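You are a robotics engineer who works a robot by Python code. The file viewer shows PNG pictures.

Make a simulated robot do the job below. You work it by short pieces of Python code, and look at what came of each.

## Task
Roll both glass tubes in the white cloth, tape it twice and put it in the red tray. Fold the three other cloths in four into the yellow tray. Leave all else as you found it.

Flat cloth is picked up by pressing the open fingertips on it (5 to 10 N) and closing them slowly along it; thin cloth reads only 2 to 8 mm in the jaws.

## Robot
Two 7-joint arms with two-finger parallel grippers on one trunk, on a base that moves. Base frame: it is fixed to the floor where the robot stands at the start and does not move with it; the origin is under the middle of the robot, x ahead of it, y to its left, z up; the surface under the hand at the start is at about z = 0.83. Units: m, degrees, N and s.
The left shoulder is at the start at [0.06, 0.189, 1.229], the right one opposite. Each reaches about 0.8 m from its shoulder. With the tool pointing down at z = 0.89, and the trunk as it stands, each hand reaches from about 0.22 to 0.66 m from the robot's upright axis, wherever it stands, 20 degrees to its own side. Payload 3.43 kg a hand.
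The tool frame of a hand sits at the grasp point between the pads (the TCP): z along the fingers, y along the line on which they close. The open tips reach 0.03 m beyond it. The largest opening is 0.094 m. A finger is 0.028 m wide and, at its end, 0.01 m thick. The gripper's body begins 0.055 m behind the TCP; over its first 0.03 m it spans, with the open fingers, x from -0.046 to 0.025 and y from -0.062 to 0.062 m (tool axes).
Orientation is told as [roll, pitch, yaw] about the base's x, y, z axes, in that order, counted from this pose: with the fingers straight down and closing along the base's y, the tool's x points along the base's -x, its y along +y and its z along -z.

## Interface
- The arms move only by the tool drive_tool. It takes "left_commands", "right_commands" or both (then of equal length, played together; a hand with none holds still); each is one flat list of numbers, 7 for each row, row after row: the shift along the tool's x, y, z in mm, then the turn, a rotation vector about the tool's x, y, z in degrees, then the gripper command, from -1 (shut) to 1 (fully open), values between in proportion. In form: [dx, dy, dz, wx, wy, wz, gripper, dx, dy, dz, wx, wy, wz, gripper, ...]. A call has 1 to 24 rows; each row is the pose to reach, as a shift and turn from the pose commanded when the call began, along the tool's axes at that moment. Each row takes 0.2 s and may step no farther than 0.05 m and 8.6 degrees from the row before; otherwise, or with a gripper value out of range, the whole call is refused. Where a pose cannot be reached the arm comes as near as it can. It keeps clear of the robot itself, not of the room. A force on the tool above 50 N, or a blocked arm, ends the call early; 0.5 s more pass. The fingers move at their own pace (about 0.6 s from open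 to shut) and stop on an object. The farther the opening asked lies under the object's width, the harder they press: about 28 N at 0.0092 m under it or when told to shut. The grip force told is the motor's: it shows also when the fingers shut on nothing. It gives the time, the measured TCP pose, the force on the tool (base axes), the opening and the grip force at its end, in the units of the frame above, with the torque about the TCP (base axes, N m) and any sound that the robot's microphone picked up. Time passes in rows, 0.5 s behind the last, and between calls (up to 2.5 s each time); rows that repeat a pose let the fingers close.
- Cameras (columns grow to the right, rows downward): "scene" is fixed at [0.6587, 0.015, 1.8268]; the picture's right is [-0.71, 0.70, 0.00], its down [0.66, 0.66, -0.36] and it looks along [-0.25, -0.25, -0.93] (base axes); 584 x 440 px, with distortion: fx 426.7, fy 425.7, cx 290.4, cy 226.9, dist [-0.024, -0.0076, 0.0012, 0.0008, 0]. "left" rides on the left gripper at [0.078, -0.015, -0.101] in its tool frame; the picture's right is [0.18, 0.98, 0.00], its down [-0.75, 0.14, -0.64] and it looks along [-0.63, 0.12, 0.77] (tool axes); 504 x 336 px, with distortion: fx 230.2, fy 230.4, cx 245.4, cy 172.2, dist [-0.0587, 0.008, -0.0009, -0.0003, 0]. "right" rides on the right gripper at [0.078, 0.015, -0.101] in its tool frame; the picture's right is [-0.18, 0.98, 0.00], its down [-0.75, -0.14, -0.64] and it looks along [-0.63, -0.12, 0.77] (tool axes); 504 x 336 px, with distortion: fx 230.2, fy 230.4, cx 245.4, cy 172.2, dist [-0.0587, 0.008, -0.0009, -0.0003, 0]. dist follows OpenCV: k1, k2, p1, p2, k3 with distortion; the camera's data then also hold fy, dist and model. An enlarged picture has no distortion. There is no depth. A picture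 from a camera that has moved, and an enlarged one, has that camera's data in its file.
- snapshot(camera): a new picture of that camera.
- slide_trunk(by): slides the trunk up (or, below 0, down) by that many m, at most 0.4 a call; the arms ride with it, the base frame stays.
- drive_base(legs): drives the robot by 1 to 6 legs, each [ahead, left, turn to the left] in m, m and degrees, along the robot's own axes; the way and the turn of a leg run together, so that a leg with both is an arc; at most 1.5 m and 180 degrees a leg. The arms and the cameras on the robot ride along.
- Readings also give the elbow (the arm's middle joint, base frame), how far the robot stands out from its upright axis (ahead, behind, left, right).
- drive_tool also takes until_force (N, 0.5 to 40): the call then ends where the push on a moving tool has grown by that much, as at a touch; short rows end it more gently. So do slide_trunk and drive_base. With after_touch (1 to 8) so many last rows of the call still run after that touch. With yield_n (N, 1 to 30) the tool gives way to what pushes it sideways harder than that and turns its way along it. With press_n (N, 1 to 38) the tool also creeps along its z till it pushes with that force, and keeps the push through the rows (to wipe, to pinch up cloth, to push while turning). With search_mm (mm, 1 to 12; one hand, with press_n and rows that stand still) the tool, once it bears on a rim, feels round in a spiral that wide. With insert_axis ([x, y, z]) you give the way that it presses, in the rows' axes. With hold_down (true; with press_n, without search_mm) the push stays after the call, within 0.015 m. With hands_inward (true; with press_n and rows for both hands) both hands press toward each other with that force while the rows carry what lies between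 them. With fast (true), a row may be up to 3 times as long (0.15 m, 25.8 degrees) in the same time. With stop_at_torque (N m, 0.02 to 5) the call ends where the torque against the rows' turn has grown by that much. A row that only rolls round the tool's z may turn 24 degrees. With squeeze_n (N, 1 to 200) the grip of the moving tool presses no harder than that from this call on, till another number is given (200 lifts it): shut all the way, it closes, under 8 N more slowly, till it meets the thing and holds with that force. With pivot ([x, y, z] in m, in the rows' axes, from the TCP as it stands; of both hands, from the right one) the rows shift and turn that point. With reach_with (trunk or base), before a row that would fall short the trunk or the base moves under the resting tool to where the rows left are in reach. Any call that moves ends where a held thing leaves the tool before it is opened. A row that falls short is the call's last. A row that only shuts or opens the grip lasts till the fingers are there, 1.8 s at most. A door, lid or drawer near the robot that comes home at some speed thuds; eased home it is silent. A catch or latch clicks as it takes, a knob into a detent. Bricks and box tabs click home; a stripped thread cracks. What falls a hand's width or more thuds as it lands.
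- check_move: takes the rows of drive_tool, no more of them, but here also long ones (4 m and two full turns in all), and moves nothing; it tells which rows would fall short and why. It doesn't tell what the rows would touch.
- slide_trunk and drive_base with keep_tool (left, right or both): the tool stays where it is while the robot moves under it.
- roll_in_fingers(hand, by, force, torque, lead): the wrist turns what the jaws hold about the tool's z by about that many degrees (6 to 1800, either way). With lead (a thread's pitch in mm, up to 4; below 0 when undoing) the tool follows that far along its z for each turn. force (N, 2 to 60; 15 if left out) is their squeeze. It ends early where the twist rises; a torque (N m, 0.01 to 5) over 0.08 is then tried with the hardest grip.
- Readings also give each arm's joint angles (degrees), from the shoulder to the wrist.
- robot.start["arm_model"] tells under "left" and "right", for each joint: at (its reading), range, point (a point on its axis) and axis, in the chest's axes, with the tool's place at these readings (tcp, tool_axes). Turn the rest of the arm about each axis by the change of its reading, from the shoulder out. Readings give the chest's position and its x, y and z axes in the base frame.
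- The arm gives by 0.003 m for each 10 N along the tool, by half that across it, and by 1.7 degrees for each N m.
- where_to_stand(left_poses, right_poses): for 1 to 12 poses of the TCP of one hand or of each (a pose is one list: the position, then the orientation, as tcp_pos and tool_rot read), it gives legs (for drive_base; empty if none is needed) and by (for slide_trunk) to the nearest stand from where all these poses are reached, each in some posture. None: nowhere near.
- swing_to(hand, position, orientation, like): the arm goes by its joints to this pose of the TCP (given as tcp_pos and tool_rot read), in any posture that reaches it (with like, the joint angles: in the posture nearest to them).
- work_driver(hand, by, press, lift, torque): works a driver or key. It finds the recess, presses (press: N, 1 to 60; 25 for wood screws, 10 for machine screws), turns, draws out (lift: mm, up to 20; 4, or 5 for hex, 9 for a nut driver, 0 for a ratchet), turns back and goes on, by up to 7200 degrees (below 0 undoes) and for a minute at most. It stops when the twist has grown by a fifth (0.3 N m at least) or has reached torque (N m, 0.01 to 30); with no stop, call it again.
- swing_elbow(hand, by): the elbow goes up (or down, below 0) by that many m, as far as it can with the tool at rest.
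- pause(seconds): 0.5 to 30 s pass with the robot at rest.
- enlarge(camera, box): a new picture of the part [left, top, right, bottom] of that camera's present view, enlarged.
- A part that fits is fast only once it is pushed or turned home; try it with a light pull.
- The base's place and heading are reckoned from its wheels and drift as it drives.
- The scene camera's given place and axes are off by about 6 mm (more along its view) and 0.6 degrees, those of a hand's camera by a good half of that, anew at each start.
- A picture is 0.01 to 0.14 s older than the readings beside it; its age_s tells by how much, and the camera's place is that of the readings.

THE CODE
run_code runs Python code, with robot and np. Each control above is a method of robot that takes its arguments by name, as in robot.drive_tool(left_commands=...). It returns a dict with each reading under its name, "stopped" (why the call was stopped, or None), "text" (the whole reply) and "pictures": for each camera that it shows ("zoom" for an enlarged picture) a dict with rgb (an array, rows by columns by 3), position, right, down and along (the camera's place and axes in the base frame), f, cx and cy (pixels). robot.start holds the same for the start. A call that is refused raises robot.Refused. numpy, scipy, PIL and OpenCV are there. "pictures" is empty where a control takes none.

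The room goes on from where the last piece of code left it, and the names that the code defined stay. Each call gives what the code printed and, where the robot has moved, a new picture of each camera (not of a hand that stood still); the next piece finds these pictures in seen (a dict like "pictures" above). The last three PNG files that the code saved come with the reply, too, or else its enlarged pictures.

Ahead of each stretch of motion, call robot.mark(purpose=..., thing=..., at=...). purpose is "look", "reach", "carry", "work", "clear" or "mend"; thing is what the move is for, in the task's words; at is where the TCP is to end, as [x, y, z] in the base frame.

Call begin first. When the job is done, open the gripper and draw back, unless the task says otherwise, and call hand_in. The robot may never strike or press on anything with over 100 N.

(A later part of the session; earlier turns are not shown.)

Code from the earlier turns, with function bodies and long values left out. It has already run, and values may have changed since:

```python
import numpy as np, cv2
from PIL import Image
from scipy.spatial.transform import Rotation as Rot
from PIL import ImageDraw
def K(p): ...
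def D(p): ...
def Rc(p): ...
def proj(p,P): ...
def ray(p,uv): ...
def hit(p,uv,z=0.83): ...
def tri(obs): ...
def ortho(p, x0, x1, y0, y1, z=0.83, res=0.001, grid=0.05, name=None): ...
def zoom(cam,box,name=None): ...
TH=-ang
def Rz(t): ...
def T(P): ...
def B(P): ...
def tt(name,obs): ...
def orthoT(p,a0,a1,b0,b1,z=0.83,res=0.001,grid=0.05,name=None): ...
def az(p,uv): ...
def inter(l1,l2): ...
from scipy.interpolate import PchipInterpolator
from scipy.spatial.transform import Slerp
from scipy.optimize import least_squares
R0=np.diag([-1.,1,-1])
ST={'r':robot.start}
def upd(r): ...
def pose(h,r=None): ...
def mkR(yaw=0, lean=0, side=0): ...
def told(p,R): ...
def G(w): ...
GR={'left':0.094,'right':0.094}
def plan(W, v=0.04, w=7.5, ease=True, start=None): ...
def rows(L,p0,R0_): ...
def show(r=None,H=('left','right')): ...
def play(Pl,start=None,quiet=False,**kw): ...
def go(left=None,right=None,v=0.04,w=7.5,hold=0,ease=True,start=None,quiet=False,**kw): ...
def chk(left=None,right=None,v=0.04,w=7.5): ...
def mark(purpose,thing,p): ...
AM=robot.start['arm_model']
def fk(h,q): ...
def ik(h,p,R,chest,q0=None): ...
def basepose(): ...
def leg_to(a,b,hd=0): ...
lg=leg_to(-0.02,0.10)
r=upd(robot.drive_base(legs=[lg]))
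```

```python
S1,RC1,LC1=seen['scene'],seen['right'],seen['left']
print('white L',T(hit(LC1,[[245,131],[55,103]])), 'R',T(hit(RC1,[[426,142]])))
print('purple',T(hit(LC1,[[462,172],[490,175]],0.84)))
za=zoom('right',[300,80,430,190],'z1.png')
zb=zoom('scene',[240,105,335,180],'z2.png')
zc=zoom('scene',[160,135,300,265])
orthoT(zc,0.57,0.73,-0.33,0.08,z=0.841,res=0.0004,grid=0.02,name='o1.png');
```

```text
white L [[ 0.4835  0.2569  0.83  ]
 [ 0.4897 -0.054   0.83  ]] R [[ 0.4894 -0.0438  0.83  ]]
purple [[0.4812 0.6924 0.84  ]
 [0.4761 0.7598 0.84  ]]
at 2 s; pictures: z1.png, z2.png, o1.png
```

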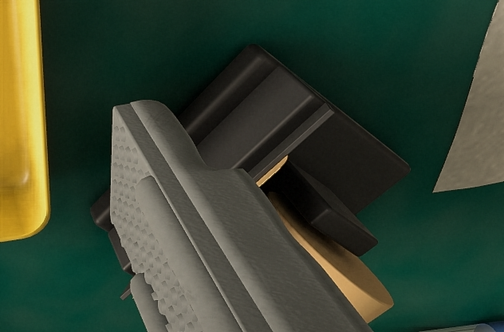

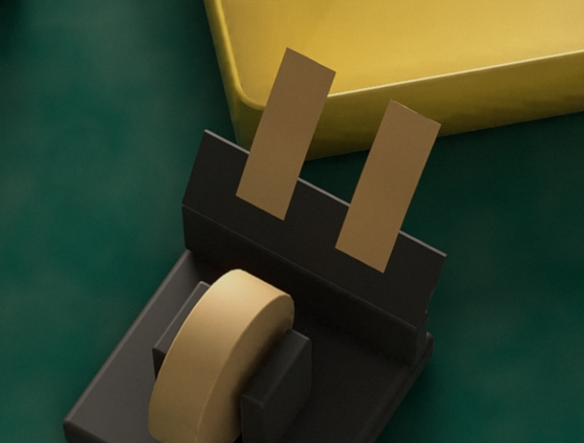

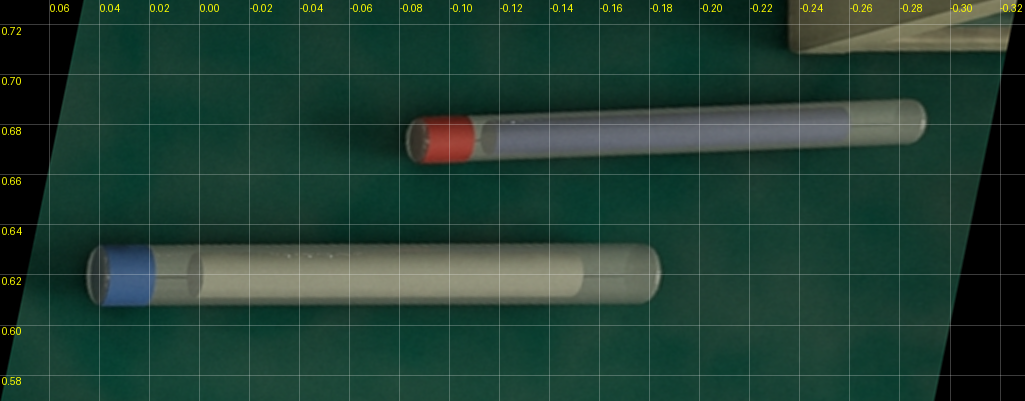

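```python
mark('reach','glass tube',[0.352,-0.332,1.063])
r=upd(robot.drive_base(legs=[[0.05,0,0]])); print(r['stopped'],basepose()); RC2=r['pictures'].get('right'); 
Rg=mkR(90,8); big=np.array([0.620,-0.0695,0.842])
hov=big-Rg[:,2]*0.07
Wr=[([0.50,-0.19,1.045],mkR(50,4),0.07),([0.585,-0.085,0.985],mkR(85,8),0.052),(hov,Rg,0.05)]
Wl=[([0.37,0.31,1.06],mkR(-50),0.07),([0.335,0.36,1.02],mkR(-85),0.05),([0.33,0.365,1.0],mkR(-90),0.045)]
c=chk(Wl,Wr)
```

```text
None (array([0.0334, 0.1049]), np.float64(0.16226381912601795))
15 rows: every row is in reach
at 4 s; pictures: scene, right, left
```

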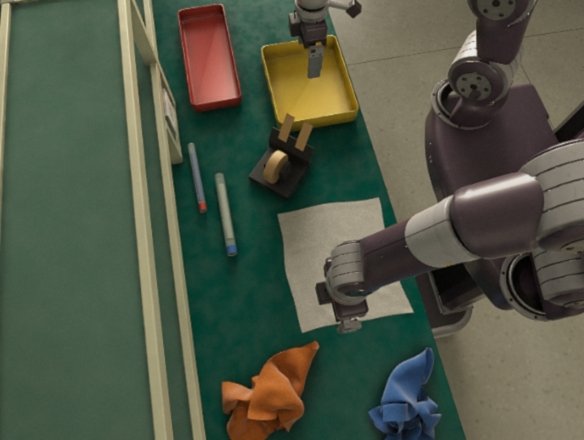

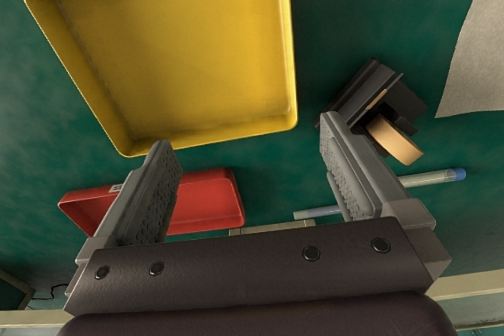

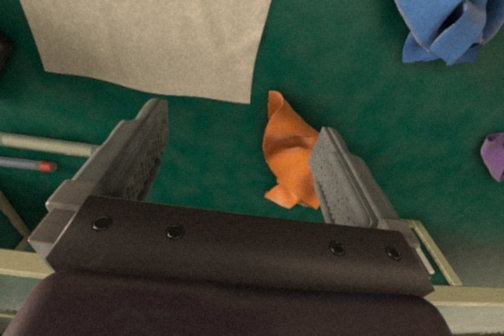

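```python
za2=zoom('right',[305,50,440,170],'z1.png')
tt('plate R corner (left in b)',[(zb,(446,255)),(za,(320,101))])
tt('plate base',[(zb,(417,330)),(za,(331,111))])
```

```text
plate R corner (left in b) [ 0.3739 -0.168   0.9081] [array([-0.4, -0.3]), array([ 0.3, -0.3])]
plate base [ 0.3914 -0.1483  0.8859] [array([-3.6, -1.7]), array([ 2.6, -3.4])]
at 4 s; pictures: z1.png
```

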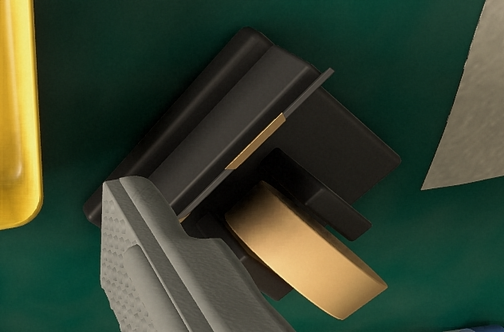

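```python
mark('reach','glass tube',hov)
r=go(Wl,Wr)
```

```text
left p [0.3297 0.3654 1.0011] z [ 0.  0. -1.] y [ 1. -0.  0.] F [ 0.1 -0.2 -0.1] open 0.0449 grip 0.0 q [17.2, 10.2, 37.0, 123.0, 0.3, 9.7, -107.6]
right p [ 0.6101 -0.0689  0.9124] z [ 0.14  0.   -0.99] y [-0.99 -0.   -0.14] F [-0.2  0.1  0.1] open 0.0506 grip 0.0 q [-1.9, 55.7, 25.9, 59.9, -0.5, 30.3, -87.6]
at 8 s; pictures: scene, right, left
```

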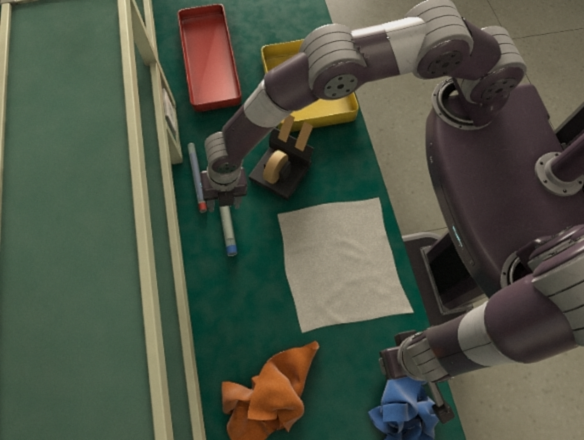

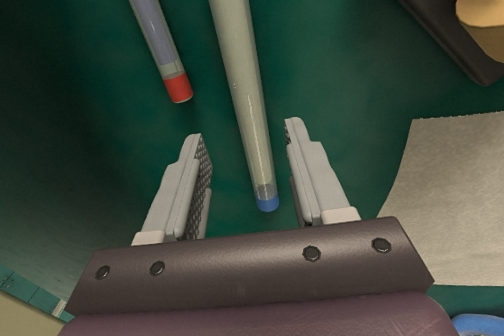

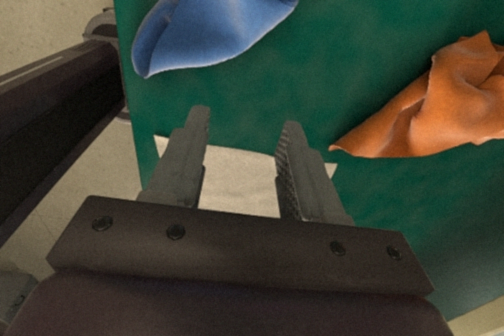

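```python
RC3,LC3=seen['right'],seen['left']
def tool2base(h,X,r=None):
    p,R=pose(h,r); return B(p+np.asarray(X)@R.T)
def on_tool_plane(h,pic,uv,axis,val,r=None):
    p,R=pose(h,r); o=R.T@(T(pic['position'])-p); d=T(ray(pic,uv))@R; t=(val-o[axis])/d[:,axis]; return o+d*t[:,None]
def overlay(pic,pts,name,col=(255,0,0),sc=2):
    I=Image.fromarray(pic['rgb']).resize((pic['rgb'].shape[1]*sc,pic['rgb'].shape[0]*sc),Image.LANCZOS); d=ImageDraw.Draw(I)
    for u in proj(pic,np.array(pts)):
        u=(u+0.5)*sc; d.ellipse([u[0]-2,u[1]-2,u[0]+2,u[1]+2],fill=col)
    I.save(name)
zr=zoom('right',[150,90,350,230]); zl=zoom('left',[150,90,350,230])
for h,z,n in (('right',zr,'z1.png'),('left',zl,'z2.png')):
    w=ST['r'][h+'_opening']/2
    overlay(z,tool2base(h,[[x,s*(w+t),zz] for s in(-1,1) for x,zz,t in[(-0.014,0.03,0),(0.014,0.03,0),(-0.007,0.03,0),(0.007,0.03,0),(0.007,0.03,0.01),(0.014,0,0),(-0.014,0,0),(0.014,-0.03,0)]]),n)
orthoT(RC3,0.55,0.73,-0.2,0.08,z=0.842,res=0.0004,grid=0.02,name='o1.png');
```

```text
at 8 s; pictures: z1.png, z2.png, o1.png
```

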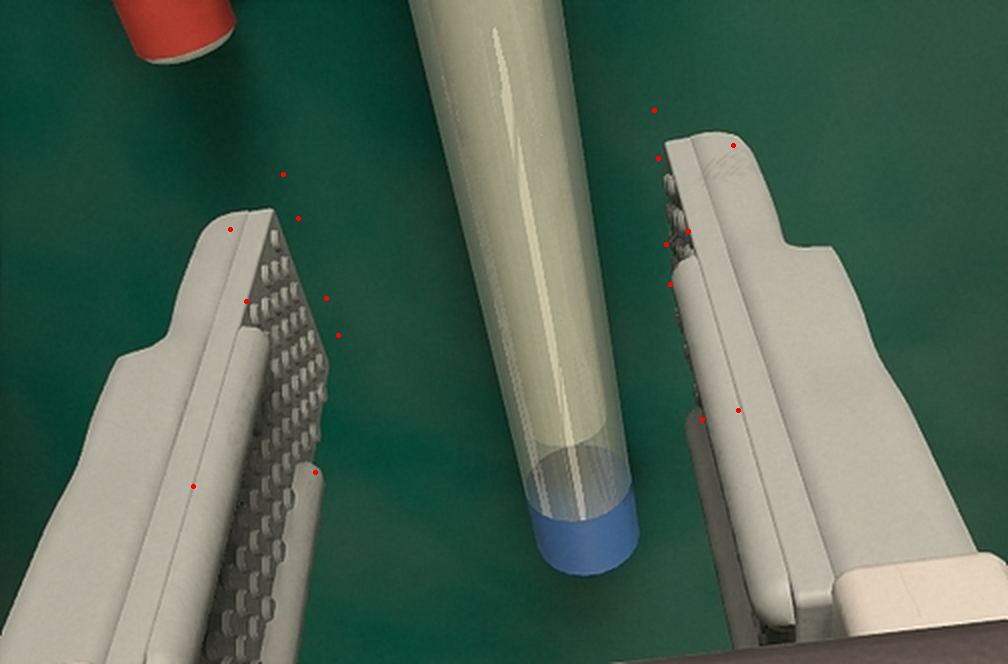

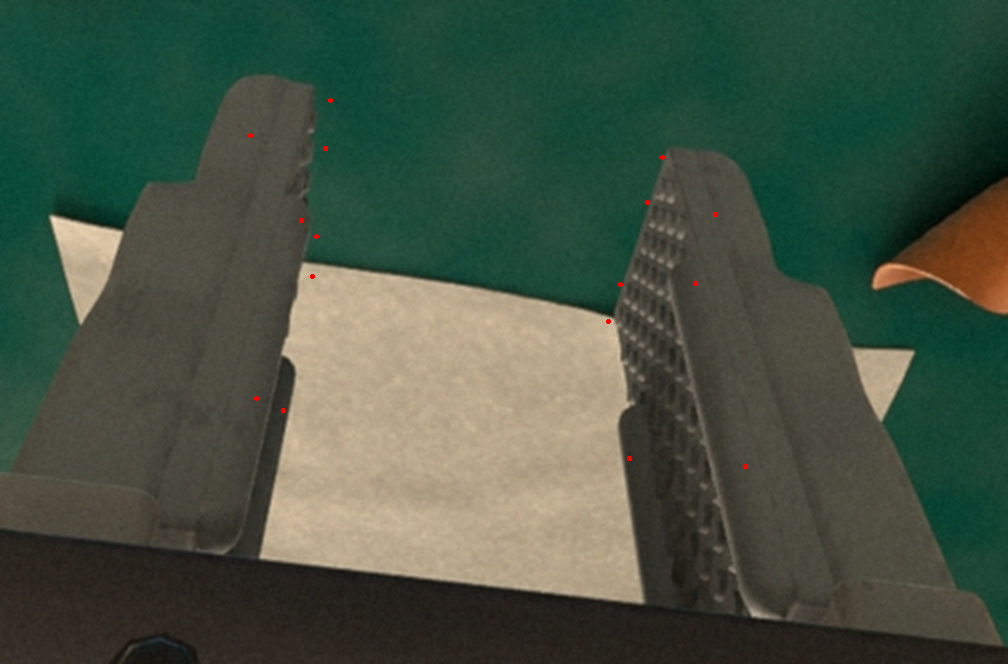

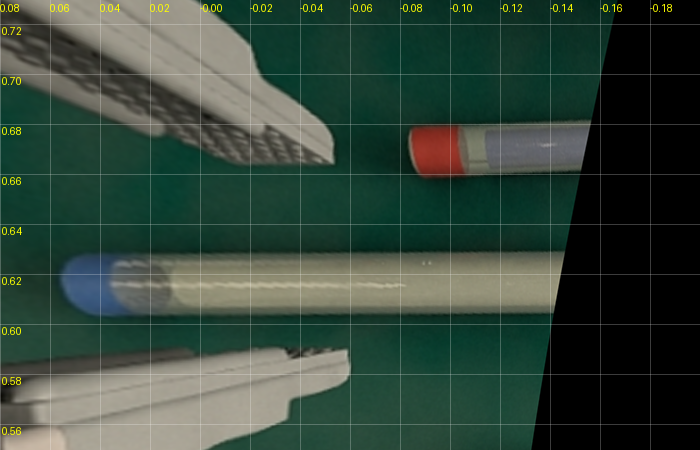

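```python
def fix(pic,h):
    q=dict(pic)
    q['position']=pic['position']+({'right':-0.004*pic['down'],'left':0.001*pic['down']+0.0006*pic['right']}[h])
    return q
mark('reach','glass tube',[0.6165,-0.0695,0.862])
go(right=[([0.6165,-0.0695,0.872],mkR(90),0.042)],v=0.02)
g=G(0.042)
r=upd(robot.drive_tool(right_commands=[0,0,4,0,0,0,g, 0,0,8,0,0,0,g, 0,0,11,0,0,0,g, 0,0,14,0,0,0,g, 0,0,17,0,0,0,g, 0,0,20,0,0,0,g],until_force=2.0)); show(r,['right'])
```

```text
right p [ 0.6154 -0.0693  0.8719] z [-0. -0. -1.] y [-1.  0.  0.] F [-0.1 -0.1  0.2] open 0.0436 grip 0.0 q [-1.8, 71.2, 17.8, 46.8, -0.2, 44.2, -87.9]
right p [ 0.6155 -0.0696  0.855 ] z [-0. -0. -1.] y [-1.  0.  0.] F [0.3 0.2 0.4] open 0.0436 grip 0.0 q [-1.8, 74.5, 17.0, 44.6, -0.2, 43.9, -87.9]
STOPPED stopped in row 6 (right hand): the force on the tool changed by as much as was asked; the commanded pose now lies on the row's line, as far along as the tool got
at 11 s; pictures: scene, right
```

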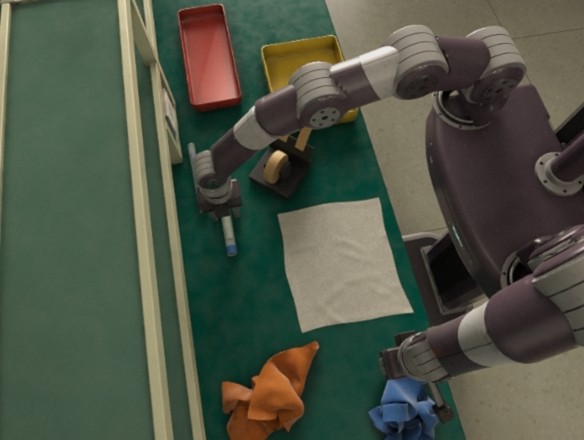

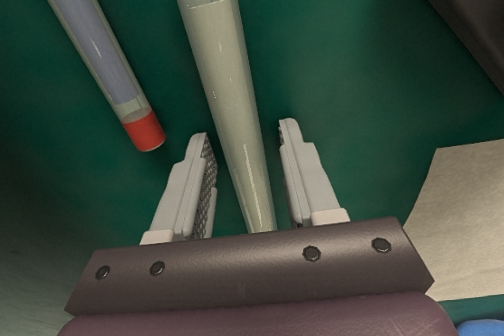

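```python
def rel(h,steps,**kw):
    # steps: list of (shift in table frame, opening)
    p,R=pose(h); o=[]
    for d,g in steps: o+=[float(x) for x in R.T@np.array(d,float)*1000]+[0,0,0,G(g)]
    r=upd(robot.drive_tool(**{h+'_commands':o},**kw)); GR[h]=steps[-1][1]; show(r,[h]); return r
r=rel('right',[([0,0,0.002],0.042),([0,0,0.002],0.0)],squeeze_n=12)
if 0.018<r['right_opening']<0.028:
    tgt=[0.302,0.108,0.868]
    mark('carry','glass tube',tgt)
    r=go(right=[([0.61,-0.062,0.91],None,None),([0.53,0.06,0.95],None,None),([0.33,0.108,0.925],None,None),(tgt,None,None)],v=[0.025,0.04,0.04,0.025])
```

```text
right p [ 0.6166 -0.0699  0.8573] z [-0.  0. -1.] y [-1.  0.  0.] F [0.4 0.4 0.5] open 0.0238 grip 10.8 q [-1.6, 74.5, 16.8, 44.5, 0.2, 44.4, -88.4]
right p [0.3014 0.109  0.8669] z [-0. -0. -1.] y [-1. -0.  0.] F [ 0.2 -0.1 -0.6] open 0.0235 grip 10.5 q [-42.7, 30.8, 54.1, 93.2, 2.4, 2.0, -49.7]
at 16 s; pictures: scene, right
```

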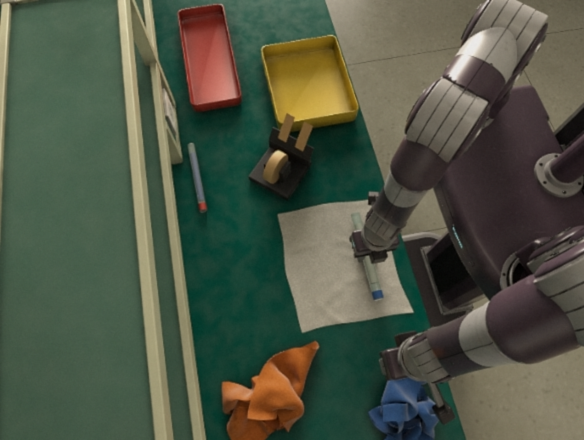

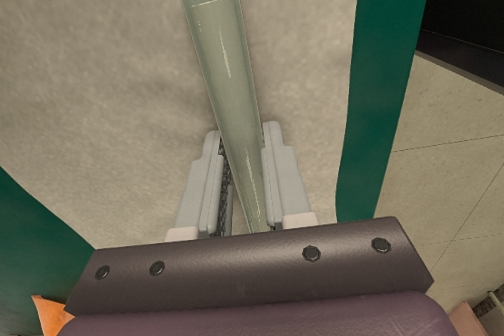

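```python
zc=zoom('scene',[260,190,440,340])
orthoT(zc,0.2,0.52,-0.08,0.30,z=0.845,res=0.0005,grid=0.02,name='o1.png');
r=rel('right',[([0,0,-0.003*i],0) for i in range(1,6)],until_force=1.5)
```

```text
right p [0.302  0.1097 0.8598] z [-0. -0. -1.] y [-1. -0.  0.] F [ 0.1  0.1 -0.4] open 0.0235 grip 10.9 q [-42.7, 31.9, 54.8, 91.6, 3.2, 1.8, -50.5]
STOPPED stopped in row 4 (right hand): the force on the tool changed by as much as was asked; the commanded pose now lies on the row's line, as far along as the tool got
at 17 s; pictures: scene, right, o1.png
```

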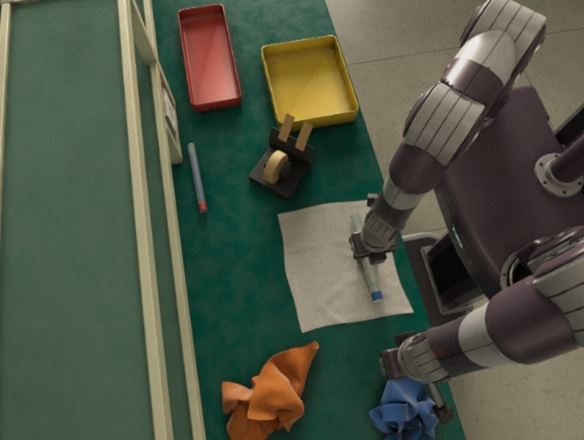

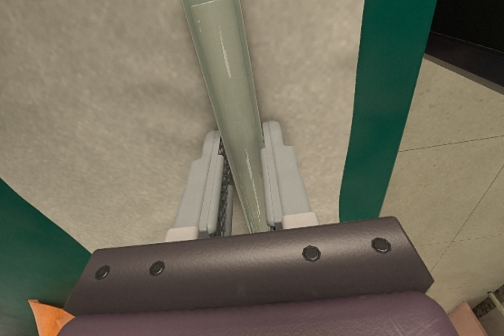

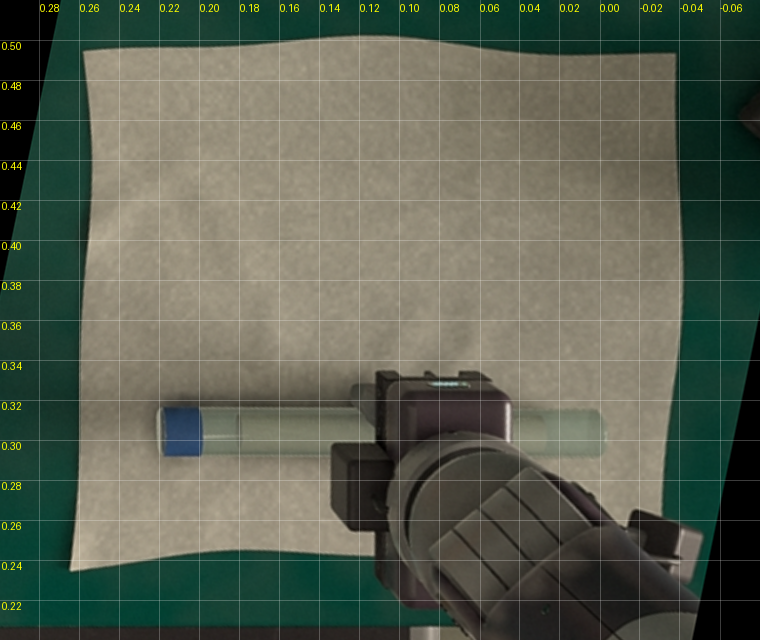

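```python
p,R=pose('right')
mark('clear','glass tube',p+[0,0,0.05])
rel('right',[([0,0,0],0.034),([0,0,0],0.034)])
Rs=mkR(92.3,14); small=np.array([0.674,-0.187,0.834])
hov=small-Rs[:,2]*0.062
W=[(p+[0,0,0.05],None,None),([0.50,0.05,0.96],mkR(91,7),None),([0.615,-0.13,0.93],Rs,None),(hov,Rs,0.032)]
chk(right=W)
mark('reach','glass tube',hov)
r=go(right=W,v=[0.03,0.04,0.04,0.025])
RC4=fix(robot.snapshot(camera='right')['pictures']['right'],'right')
orthoT(RC4,0.6,0.76,-0.3,-0.04,z=0.834,res=0.0003,grid=0.02,name='o1.png');
```

```text
right p [0.3018 0.1098 0.8601] z [-0. -0. -1.] y [-1. -0.  0.] F [0.1 0.2 0.2] open 0.0337 grip 0.0 q [-42.7, 32.0, 54.6, 91.7, 3.1, 1.8, -50.4]
16 rows: every row is in reach
right p [ 0.6579 -0.1885  0.8941] z [ 0.24  0.   -0.97] y [-0.97 -0.03 -0.24] F [-0.1  0.   0.1] open 0.0337 grip 0.0 q [11.4, 67.4, 21.3, 44.8, 5.3, 33.0, -107.3]
at 23 s; pictures: scene, right, o1.png
```

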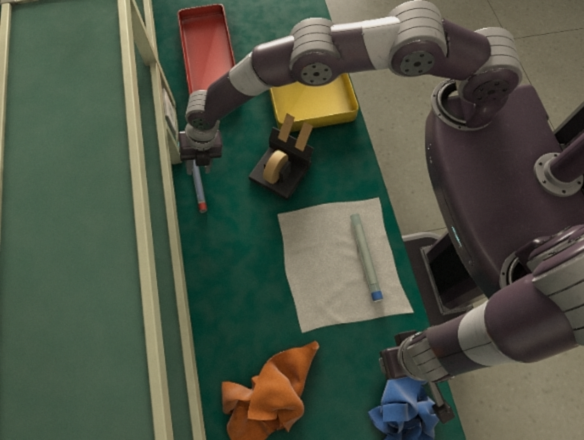

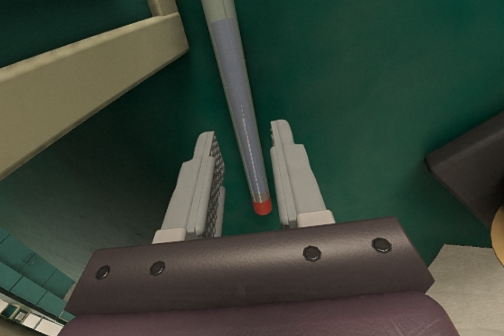

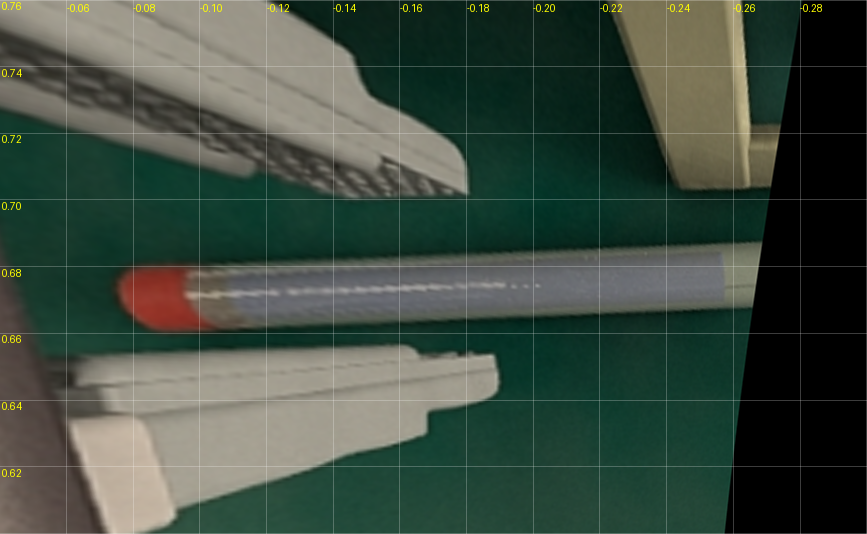

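```python
small=np.array([0.6755,-0.187,0.834])
mark('reach','glass tube',small-Rs[:,2]*0.025)
r=go(right=[(small-Rs[:,2]*0.036,Rs,0.029),(small-Rs[:,2]*0.018,Rs,0.029)],v=[0.012,0.004],ease=False,until_force=2.0)
```

```text
right p [ 0.6701 -0.1866  0.8602] z [ 0.25 -0.01 -0.97] y [-0.97 -0.04 -0.25] F [0.1 0.1 0.2] open 0.0306 grip 0.0 q [10.8, 77.4, 16.9, 37.2, 4.2, 34.4, -106.3]
STOPPED stopped in row 7 (right hand): the force on the tool changed by as much as was asked; the commanded pose now lies on the row's line, as far along as the tool got
at 25 s; pictures: scene, right
```

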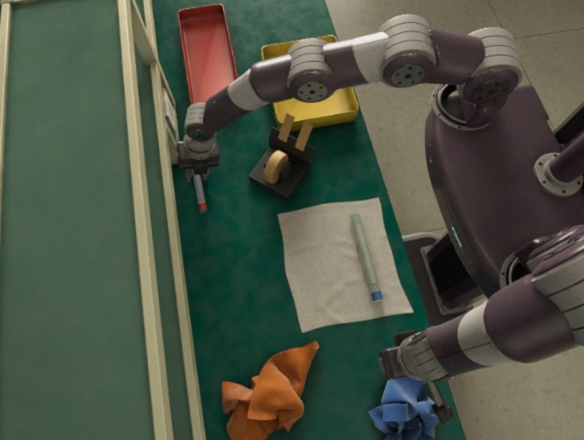

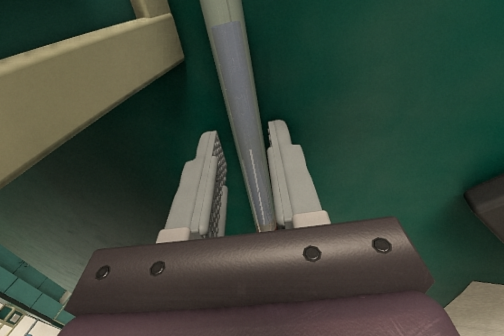

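```python
r=rel('right',[([-0.0005,0,-0.0003],0.026),([-0.001,0,-0.001],0.0)],squeeze_n=10)
if 0.013<r['right_opening']<0.022:
    p,R=pose('right'); tgt=[0.340,0.108,0.872]
    mark('carry','glass tube',tgt)
    r=go(right=[(p+[-0.025,0.004,0.025],None,None),([0.60,-0.10,0.925],None,None),([0.52,0.06,0.95],mkR(91,7),None),([0.36,0.108,0.92],mkR(90,0),None),(tgt,None,None)],v=[0.02,0.035,0.04,0.04,0.025])
```

```text
right p [ 0.6688 -0.1872  0.859 ] z [ 0.25 -0.01 -0.97] y [-0.97 -0.04 -0.25] F [-0.1 -0.1  0.2] open 0.0185 grip 8.1 q [10.8, 77.2, 17.2, 37.5, 4.3, 33.9, -106.5]
right p [0.3395 0.1076 0.8728] z [-0.  0. -1.] y [-1. -0.  0.] F [ 0.3 -0.1 -0.4] open 0.0185 grip 7.8 q [-37.7, 32.4, 51.3, 89.4, 1.2, 6.8, -53.6]
at 31 s; pictures: scene, right
```

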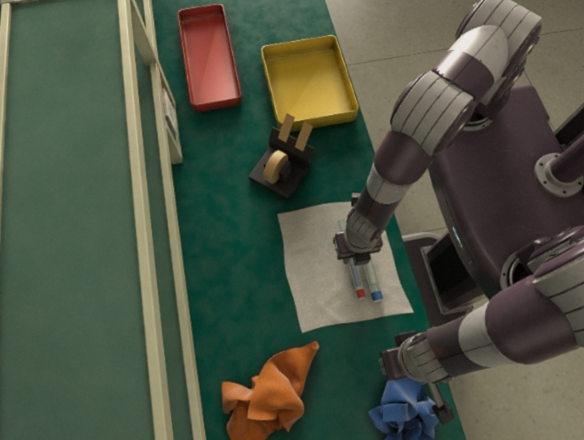

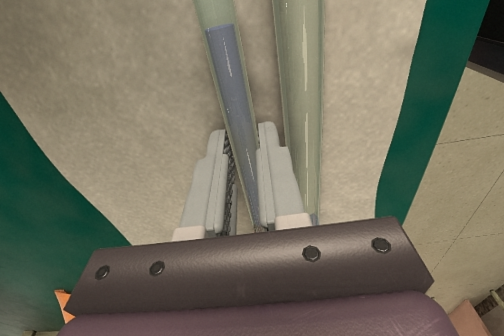

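```python
r=rel('right',[([-0.001,0,-0.003*i],0) for i in range(1,7)],until_force=1.5)
p,R=pose('right')
mark('clear','glass tube',p+[0,0,0.05])
r=rel('right',[([0.001,0,0],0.026),([0.001,0,0],0.026)])
bL,bR=0.108+0.08,0.108-0.08
Wr=[(p+[0,0,0.035],None,None),([0.29,0.06,0.915],None,0.035),([0.252,bR,0.885],None,0.04),([0.252,bR,0.858],None,0.04)]
Wl=[([0.31,0.33,0.98],None,None),([0.27,0.24,0.93],None,None),([0.252,bL,0.885],None,0.04),([0.252,bL,0.858],None,0.04)]
c=chk(Wl,Wr)
```

```text
right p [0.3386 0.107  0.8633] z [-0. -0. -1.] y [-1. -0.  0.] F [ 0.1 -0.  -0.2] open 0.0178 grip 8.1 q [-37.8, 34.1, 51.6, 88.2, 1.1, 6.1, -53.4]
STOPPED stopped in row 5 (right hand): the force on the tool changed by as much as was asked; the commanded pose now lies on the row's line, as far along as the tool got
right p [0.3392 0.1079 0.8635] z [-0. -0. -1.] y [-1. -0.  0.] F [ 0.  -0.2  0.2] open 0.026 grip 0.0 q [-37.9, 34.3, 51.4, 88.0, 1.1, 6.4, -53.3]
8 rows: every row is in reach
at 33 s; pictures: scene, right
```

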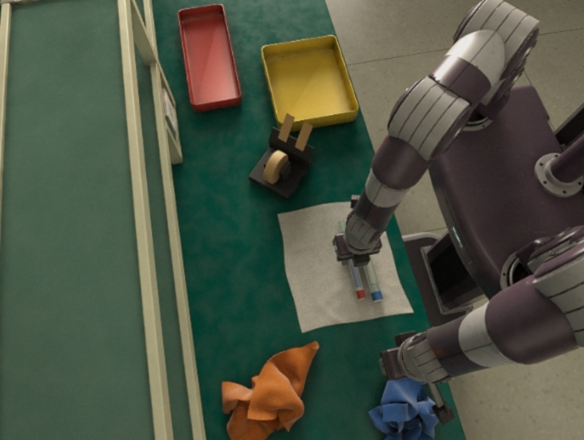

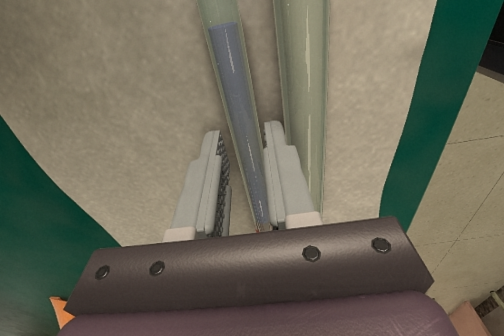

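```python
Wr=[(p+[0,0,0.035],None,None),([0.29,0.06,0.91],None,0.026),([0.251,bR,0.875],None,0.026)]
Wl=[([0.31,0.33,0.98],None,None),([0.265,0.23,0.92],None,0.03),([0.251,bL,0.875],None,0.026)]
mark('reach','white cloth',[0.251,bR,0.875])
r=go(Wl,Wr,v=[0.025,0.035,0.025])
def snap(c):
    p=robot.snapshot(camera=c)['pictures'][c]
    return p if c=='scene' else fix(p,c)
def zoomh(c,box):
    p=zoom(c,box); 
    return fix(p,c)
def side(ims,name):
    I=Image.new('RGB',(sum(i.size[0] for i in ims),max(i.size[1] for i in ims))); x=0
    for i in ims: I.paste(i,(x,0)); x+=i.size[0]
    I.save(name)
side([orthoT(snap('left'),0.18,0.38,0.04,0.30,z=0.828,res=0.0004,grid=0.02),orthoT(snap('right'),0.18,0.38,-0.08,0.18,z=0.828,res=0.0004,grid=0.02)],'o1.png')
```

```text
left p [0.2504 0.1874 0.875 ] z [ 0. -0. -1.] y [1. 0. 0.] F [-0.1 -0.2  0. ] open 0.026 grip 0.1 q [-33.2, 28.2, 54.5, 114.7, 0.0, -17.7, -56.9]
right p [0.2508 0.0279 0.874 ] z [-0. -0. -1.] y [-1. -0.  0.] F [-0.  -0.1  0.3] open 0.026 grip 0.1 q [-35.6, 18.1, 67.5, 104.7, -0.3, -10.3, -54.2]
at 37 s; pictures: scene, right, left, o1.png
```

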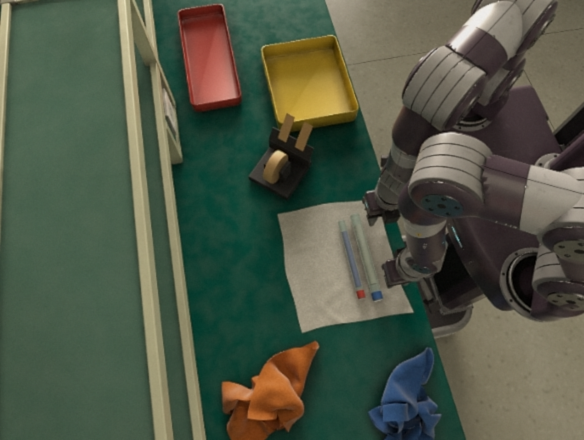

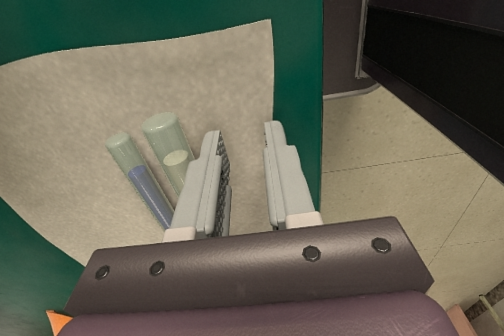

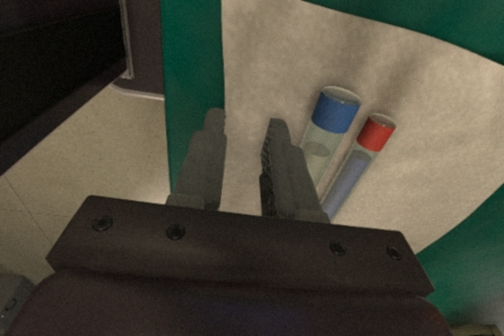

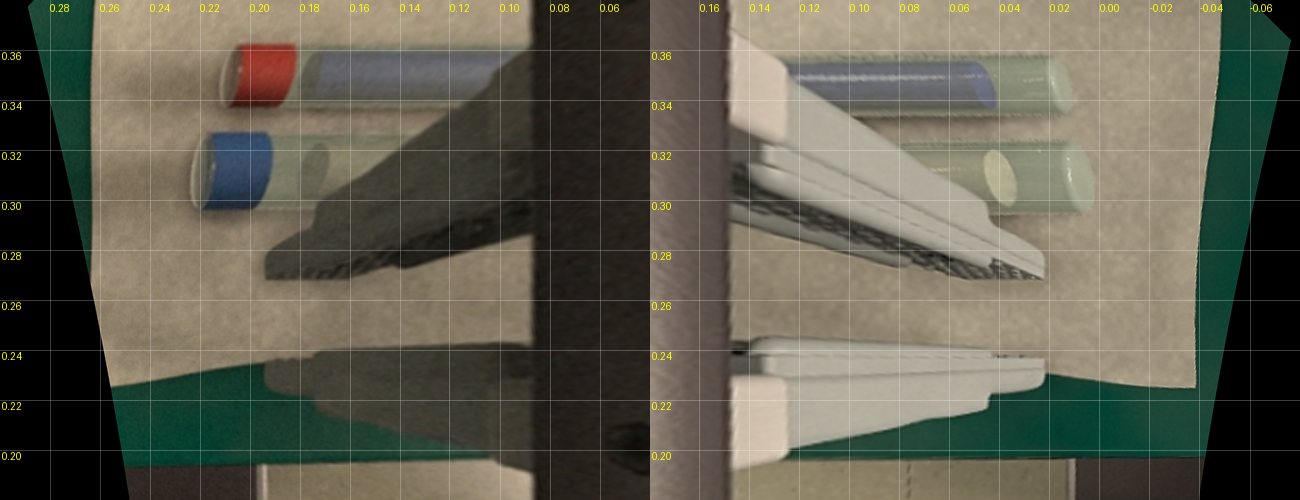

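```python
def rel2(SL,SR,**kw):
    a={}
    for h,steps in (('left',SL),('right',SR)):
        if steps is None: continue
        p,R=pose(h); o=[]
        for d,g in steps: o+=[float(x) for x in R.T@np.array(d,float)*1000]+[0,0,0,G(g)]
        a[h+'_commands']=o
    r=upd(robot.drive_tool(**a,**kw))
    for h,steps in (('left',SL),('right',SR)):
        if steps is not None: GR[h]=steps[-1][1]; show(r,[h])
    return r
mark('reach','white cloth',[0.248,bR,0.857])
go([([0.2535,bL,0.862],None,0.026)],[([0.248,bR,0.862],None,0.026)],v=0.012,quiet=True)
S_=[([0,0,0],0.026)]*4+[([(0.026-w)/2*0.9,0,0],w) for w in (0.022,0.018,0.014,0.009,0.004)]+[([0.0105,0,0],0.0)]*2
r=rel2(S_,S_,press_n=6,squeeze_n=200)
print(r['text'])
```

```text
left p [0.2636 0.1876 0.8633] z [ 0.  0. -1.] y [1. 0. 0.] F [-0.1 -0.2  0.4] open 0.0018 grip 28.1 q [-31.0, 31.2, 53.9, 111.0, -0.1, -16.0, -58.9]
right p [0.2585 0.0276 0.8586] z [-0. -0. -1.] y [-1. -0.  0.] F [-2.2 -1.3 11.2] open 0.0004 grip 0.4 q [-34.2, 22.0, 67.7, 100.7, -0.2, -10.2, -55.7]
time: 45.2
left_tcp_pos: [0.3233, 0.014, 0.8633]
left_tool_rot: [0.0, 0.0, -122.9]
left_wrist_force: [-0.2, -0.1, 0.4]
left_ft_torque: [0.03, -0.01, -0.01]
left_opening: 0.0018
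left_grasp_force: 28.1
left_joint angles: [-31.0, 31.2, 53.9, 111.0, -0.1, -16.0, -58.9]
left_elbow: [0.342, -0.023, 1.338]
right_tcp_pos: [0.2319, -0.1175, 0.8586]
right_tool_rot: [0.2, 0.1, 57.2]
right_wrist_force: [-2.5, 0.1, 11.2]
right_ft_torque: [0.06, 0.1, 0.03]
right_opening: 0.0004
right_grasp_force: 0.4
right_joint angles: [-34.2, 22.0, 67.7, 100.7, -0.2, -10.2, -55.7]
right_elbow: [0.2479, -0.1169, 1.336]
left joints allow a turn about the tool's z of: [110.0, -230.0]
right joints allow a turn about the tool's z of: [360.0, -280.0]
trunk travel left (down, up): [-0.798, 0.192]
robot x, y, heading: [0.0849, 0.07, -32.8]
stands out: [0.34, 0.25, 0.28, 0.28]
chest position: [0.0817, 0.0687, 1.2227]
chest axes: [[0.8398, -0.5429, -0.0004], [0.5429, 0.8398, 0.0001], [0.0002, -0.0003, 1.0]]
at 45 s; pictures: scene, right, left
```

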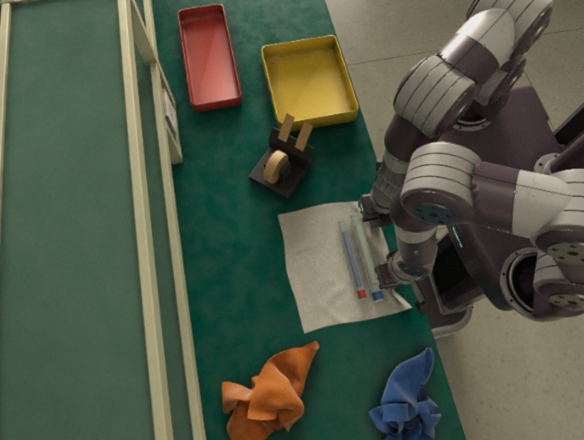

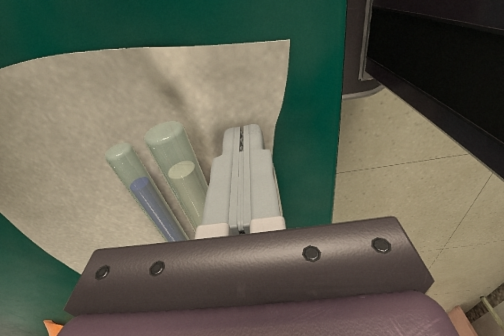

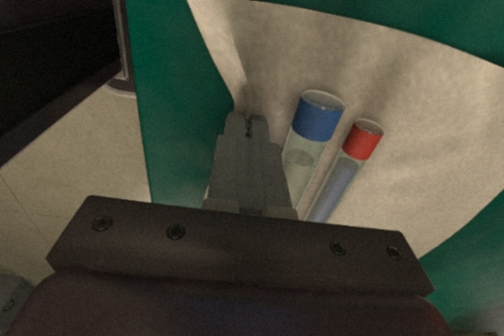

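```python
zr=zoomh('right',[160,20,340,180]); zl=zoomh('left',[160,20,340,180])
side([Image.fromarray(zl['rgb']),Image.fromarray(zr['rgb'])],'z1.png')
side([orthoT(snap('left'),0.18,0.38,0.04,0.30,z=0.828,res=0.0004,grid=0.02),orthoT(snap('right'),0.18,0.38,-0.08,0.18,z=0.828,res=0.0004,grid=0.02)],'o1.png')
zc=zoom('scene',[300,190,440,330],'z2.png')
```

```text
at 49 s; pictures: z1.png, o1.png, z2.png
```

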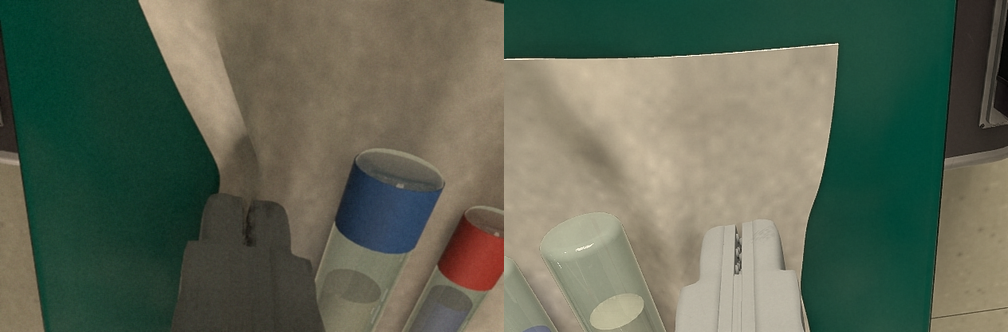

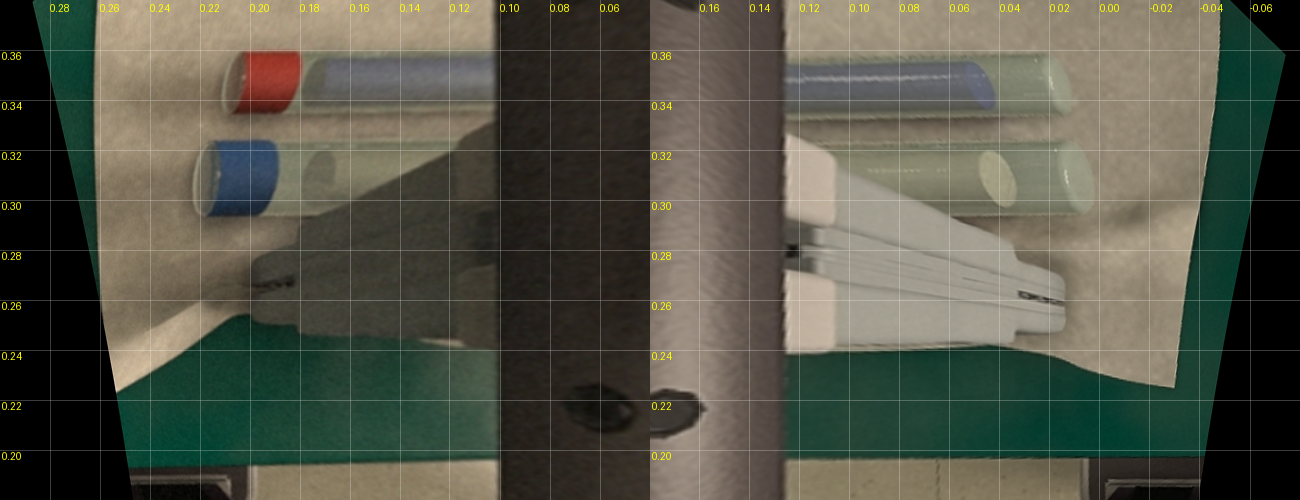

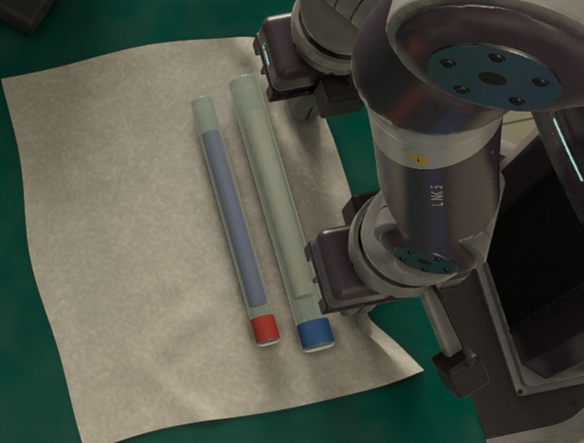

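```python
mark('mend','white cloth',[0.256,bR,0.858])
go(right=[([0.2575,bR,0.868],None,0.005),([0.256,bR,0.868],None,0.034),([0.256,bR,0.861],None,0.034)],v=0.012,ease=False)
r=rel('right',[([0,0,0],0.034)]*5,press_n=7)
zr=zoomh('right',[160,20,340,180],'z1.png')
r=rel('right',[([0,0,0],w) for w in (0.034,0.029,0.024,0.019,0.014,0.007,0,0)],press_n=7)
zr=zoomh('right',[160,20,340,180],'z2.png')
```

```text
right p [0.2558 0.0275 0.8602] z [-0.01 -0.   -1.  ] y [-1.   -0.    0.01] F [0.  0.  0.4] open 0.0339 grip 0.0 q [-34.5, 21.5, 67.8, 101.4, -0.5, -10.4, -55.0]
right p [0.2556 0.028  0.8585] z [-0.01 -0.   -1.  ] y [-1.   -0.    0.01] F [-1.5 -0.5  9.8] open 0.0339 grip 0.1 q [-34.5, 22.0, 67.9, 101.0, -0.5, -10.5, -55.1]
Traceback (most recent call last):
  File "code25", line 5, in <module>
    zr=zoomh('right',[160,20,340,180],'z1.png')
TypeError: zoomh() takes 2 positional arguments but 3 were given
at 52 s; pictures: scene, right
```

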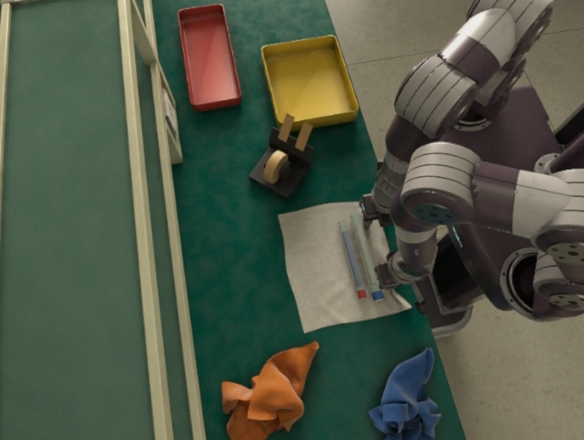

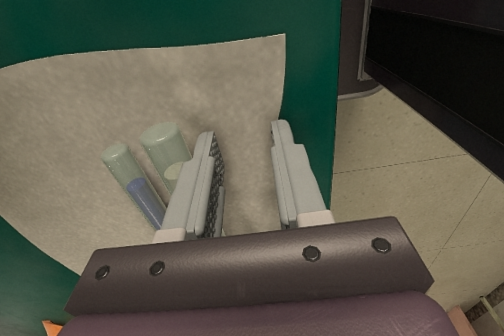

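```python
def zoomh(c,box,name=None):
    return fix(zoom(c,box,name),c)
zr=zoomh('right',[160,20,340,180],'z1.png')
r=rel('right',[([0,0,0],w) for w in (0.034,0.029,0.024,0.019,0.014,0.007,0,0)],press_n=7)
zr=zoomh('right',[160,20,340,180],'z2.png')
```

```text
right p [0.2557 0.028  0.8587] z [ 0. -0. -1.] y [-1. -0. -0.] F [0.6 0.2 0.4] open 0.002 grip 25.7 q [-34.9, 21.7, 68.2, 101.1, 1.2, -10.9, -56.4]
at 58 s; pictures: scene, right, z1.png, z2.png
```

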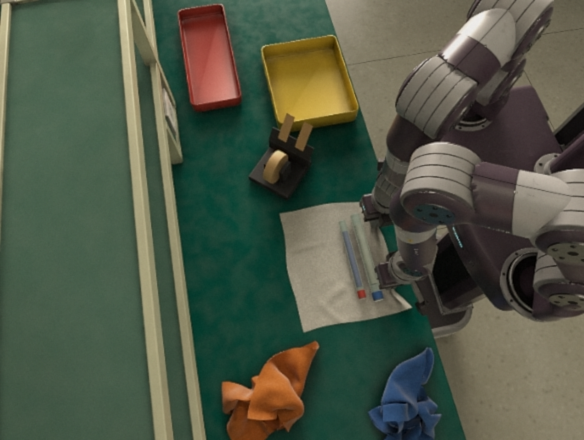

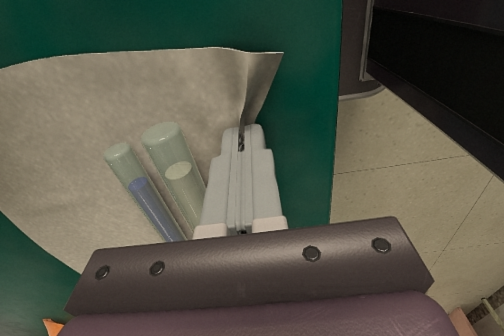

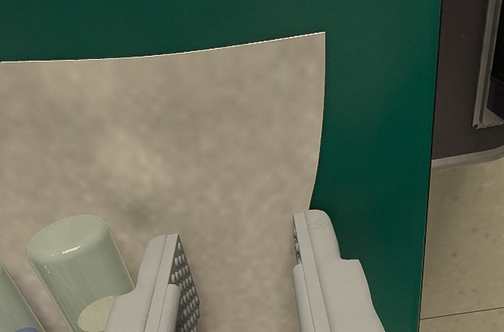

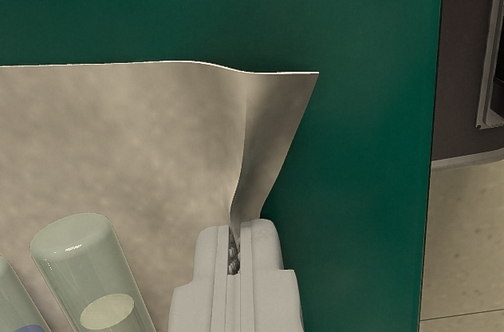

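```python
ZT={'left':0.8325,'right':0.828}   # table as each arm feels it at the fingertips
YW={'left':-90,'right':90}
def tipwp(h,a,b,dz,lean=0,g=None,yaw=None,side_=0):
    R=mkR(YW[h] if yaw is None else yaw,lean,side_); return (np.array([a,b,ZT[h]+dz])-R[:,2]*0.03,R,g)
path=[(0.270,0.022,0),(0.290,0.035,-5),(0.317,0.036,-18),(0.346,0.031,-30)]
Wl=[tipwp('left',a-0.002*(i>0),bL,dz,ln) for i,(a,dz,ln) in enumerate(path)]
Wr=[tipwp('right',a-0.004*(i==0),bR,dz,ln) for i,(a,dz,ln) in enumerate(path)]
chk(Wl,Wr)
mark('work','white cloth',Wr[-1][0])
r=go(Wl,Wr,v=0.008,w=4)
def views(box=[130,0,400,230],sbox=None):
    zr=zoomh('right',box); zl=zoomh('left',box)
    side([Image.fromarray(zl['rgb']),Image.fromarray(zr['rgb'])],'z1.png')
    if sbox: return zoom('scene',sbox,'z2.png'),zl,zr
    return None,zl,zr
views(sbox=[270,190,440,335]);
```

```text
6 rows: right hand would fall short: row 3, 6 (row 3: the arm can't take that pose from this posture; short by 0.014 m and 5.0 degrees; another posture of the arm reaches the last pose; with reach_with the robot looks for a place from which the rows are in reach)
left p [0.3565 0.1882 0.8894] z [-0.48  0.   -0.88] y [ 0.88 -0.   -0.48] F [-0.3 -0.2 -0.3] open 0.0018 grip 28.1 q [-16.0, 33.1, 63.3, 60.8, 9.6, 51.1, -82.2]
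right p [0.3496 0.0288 0.8866] z [-0.44  0.02 -0.9 ] y [-0.9  -0.    0.44] F [0.  0.  0.1] open 0.002 grip 25.8 q [-17.8, 71.0, -15.2, 118.1, -163.4, -31.8, 91.9]
at 67 s; pictures: scene, right, left, z1.png, z2.png
```

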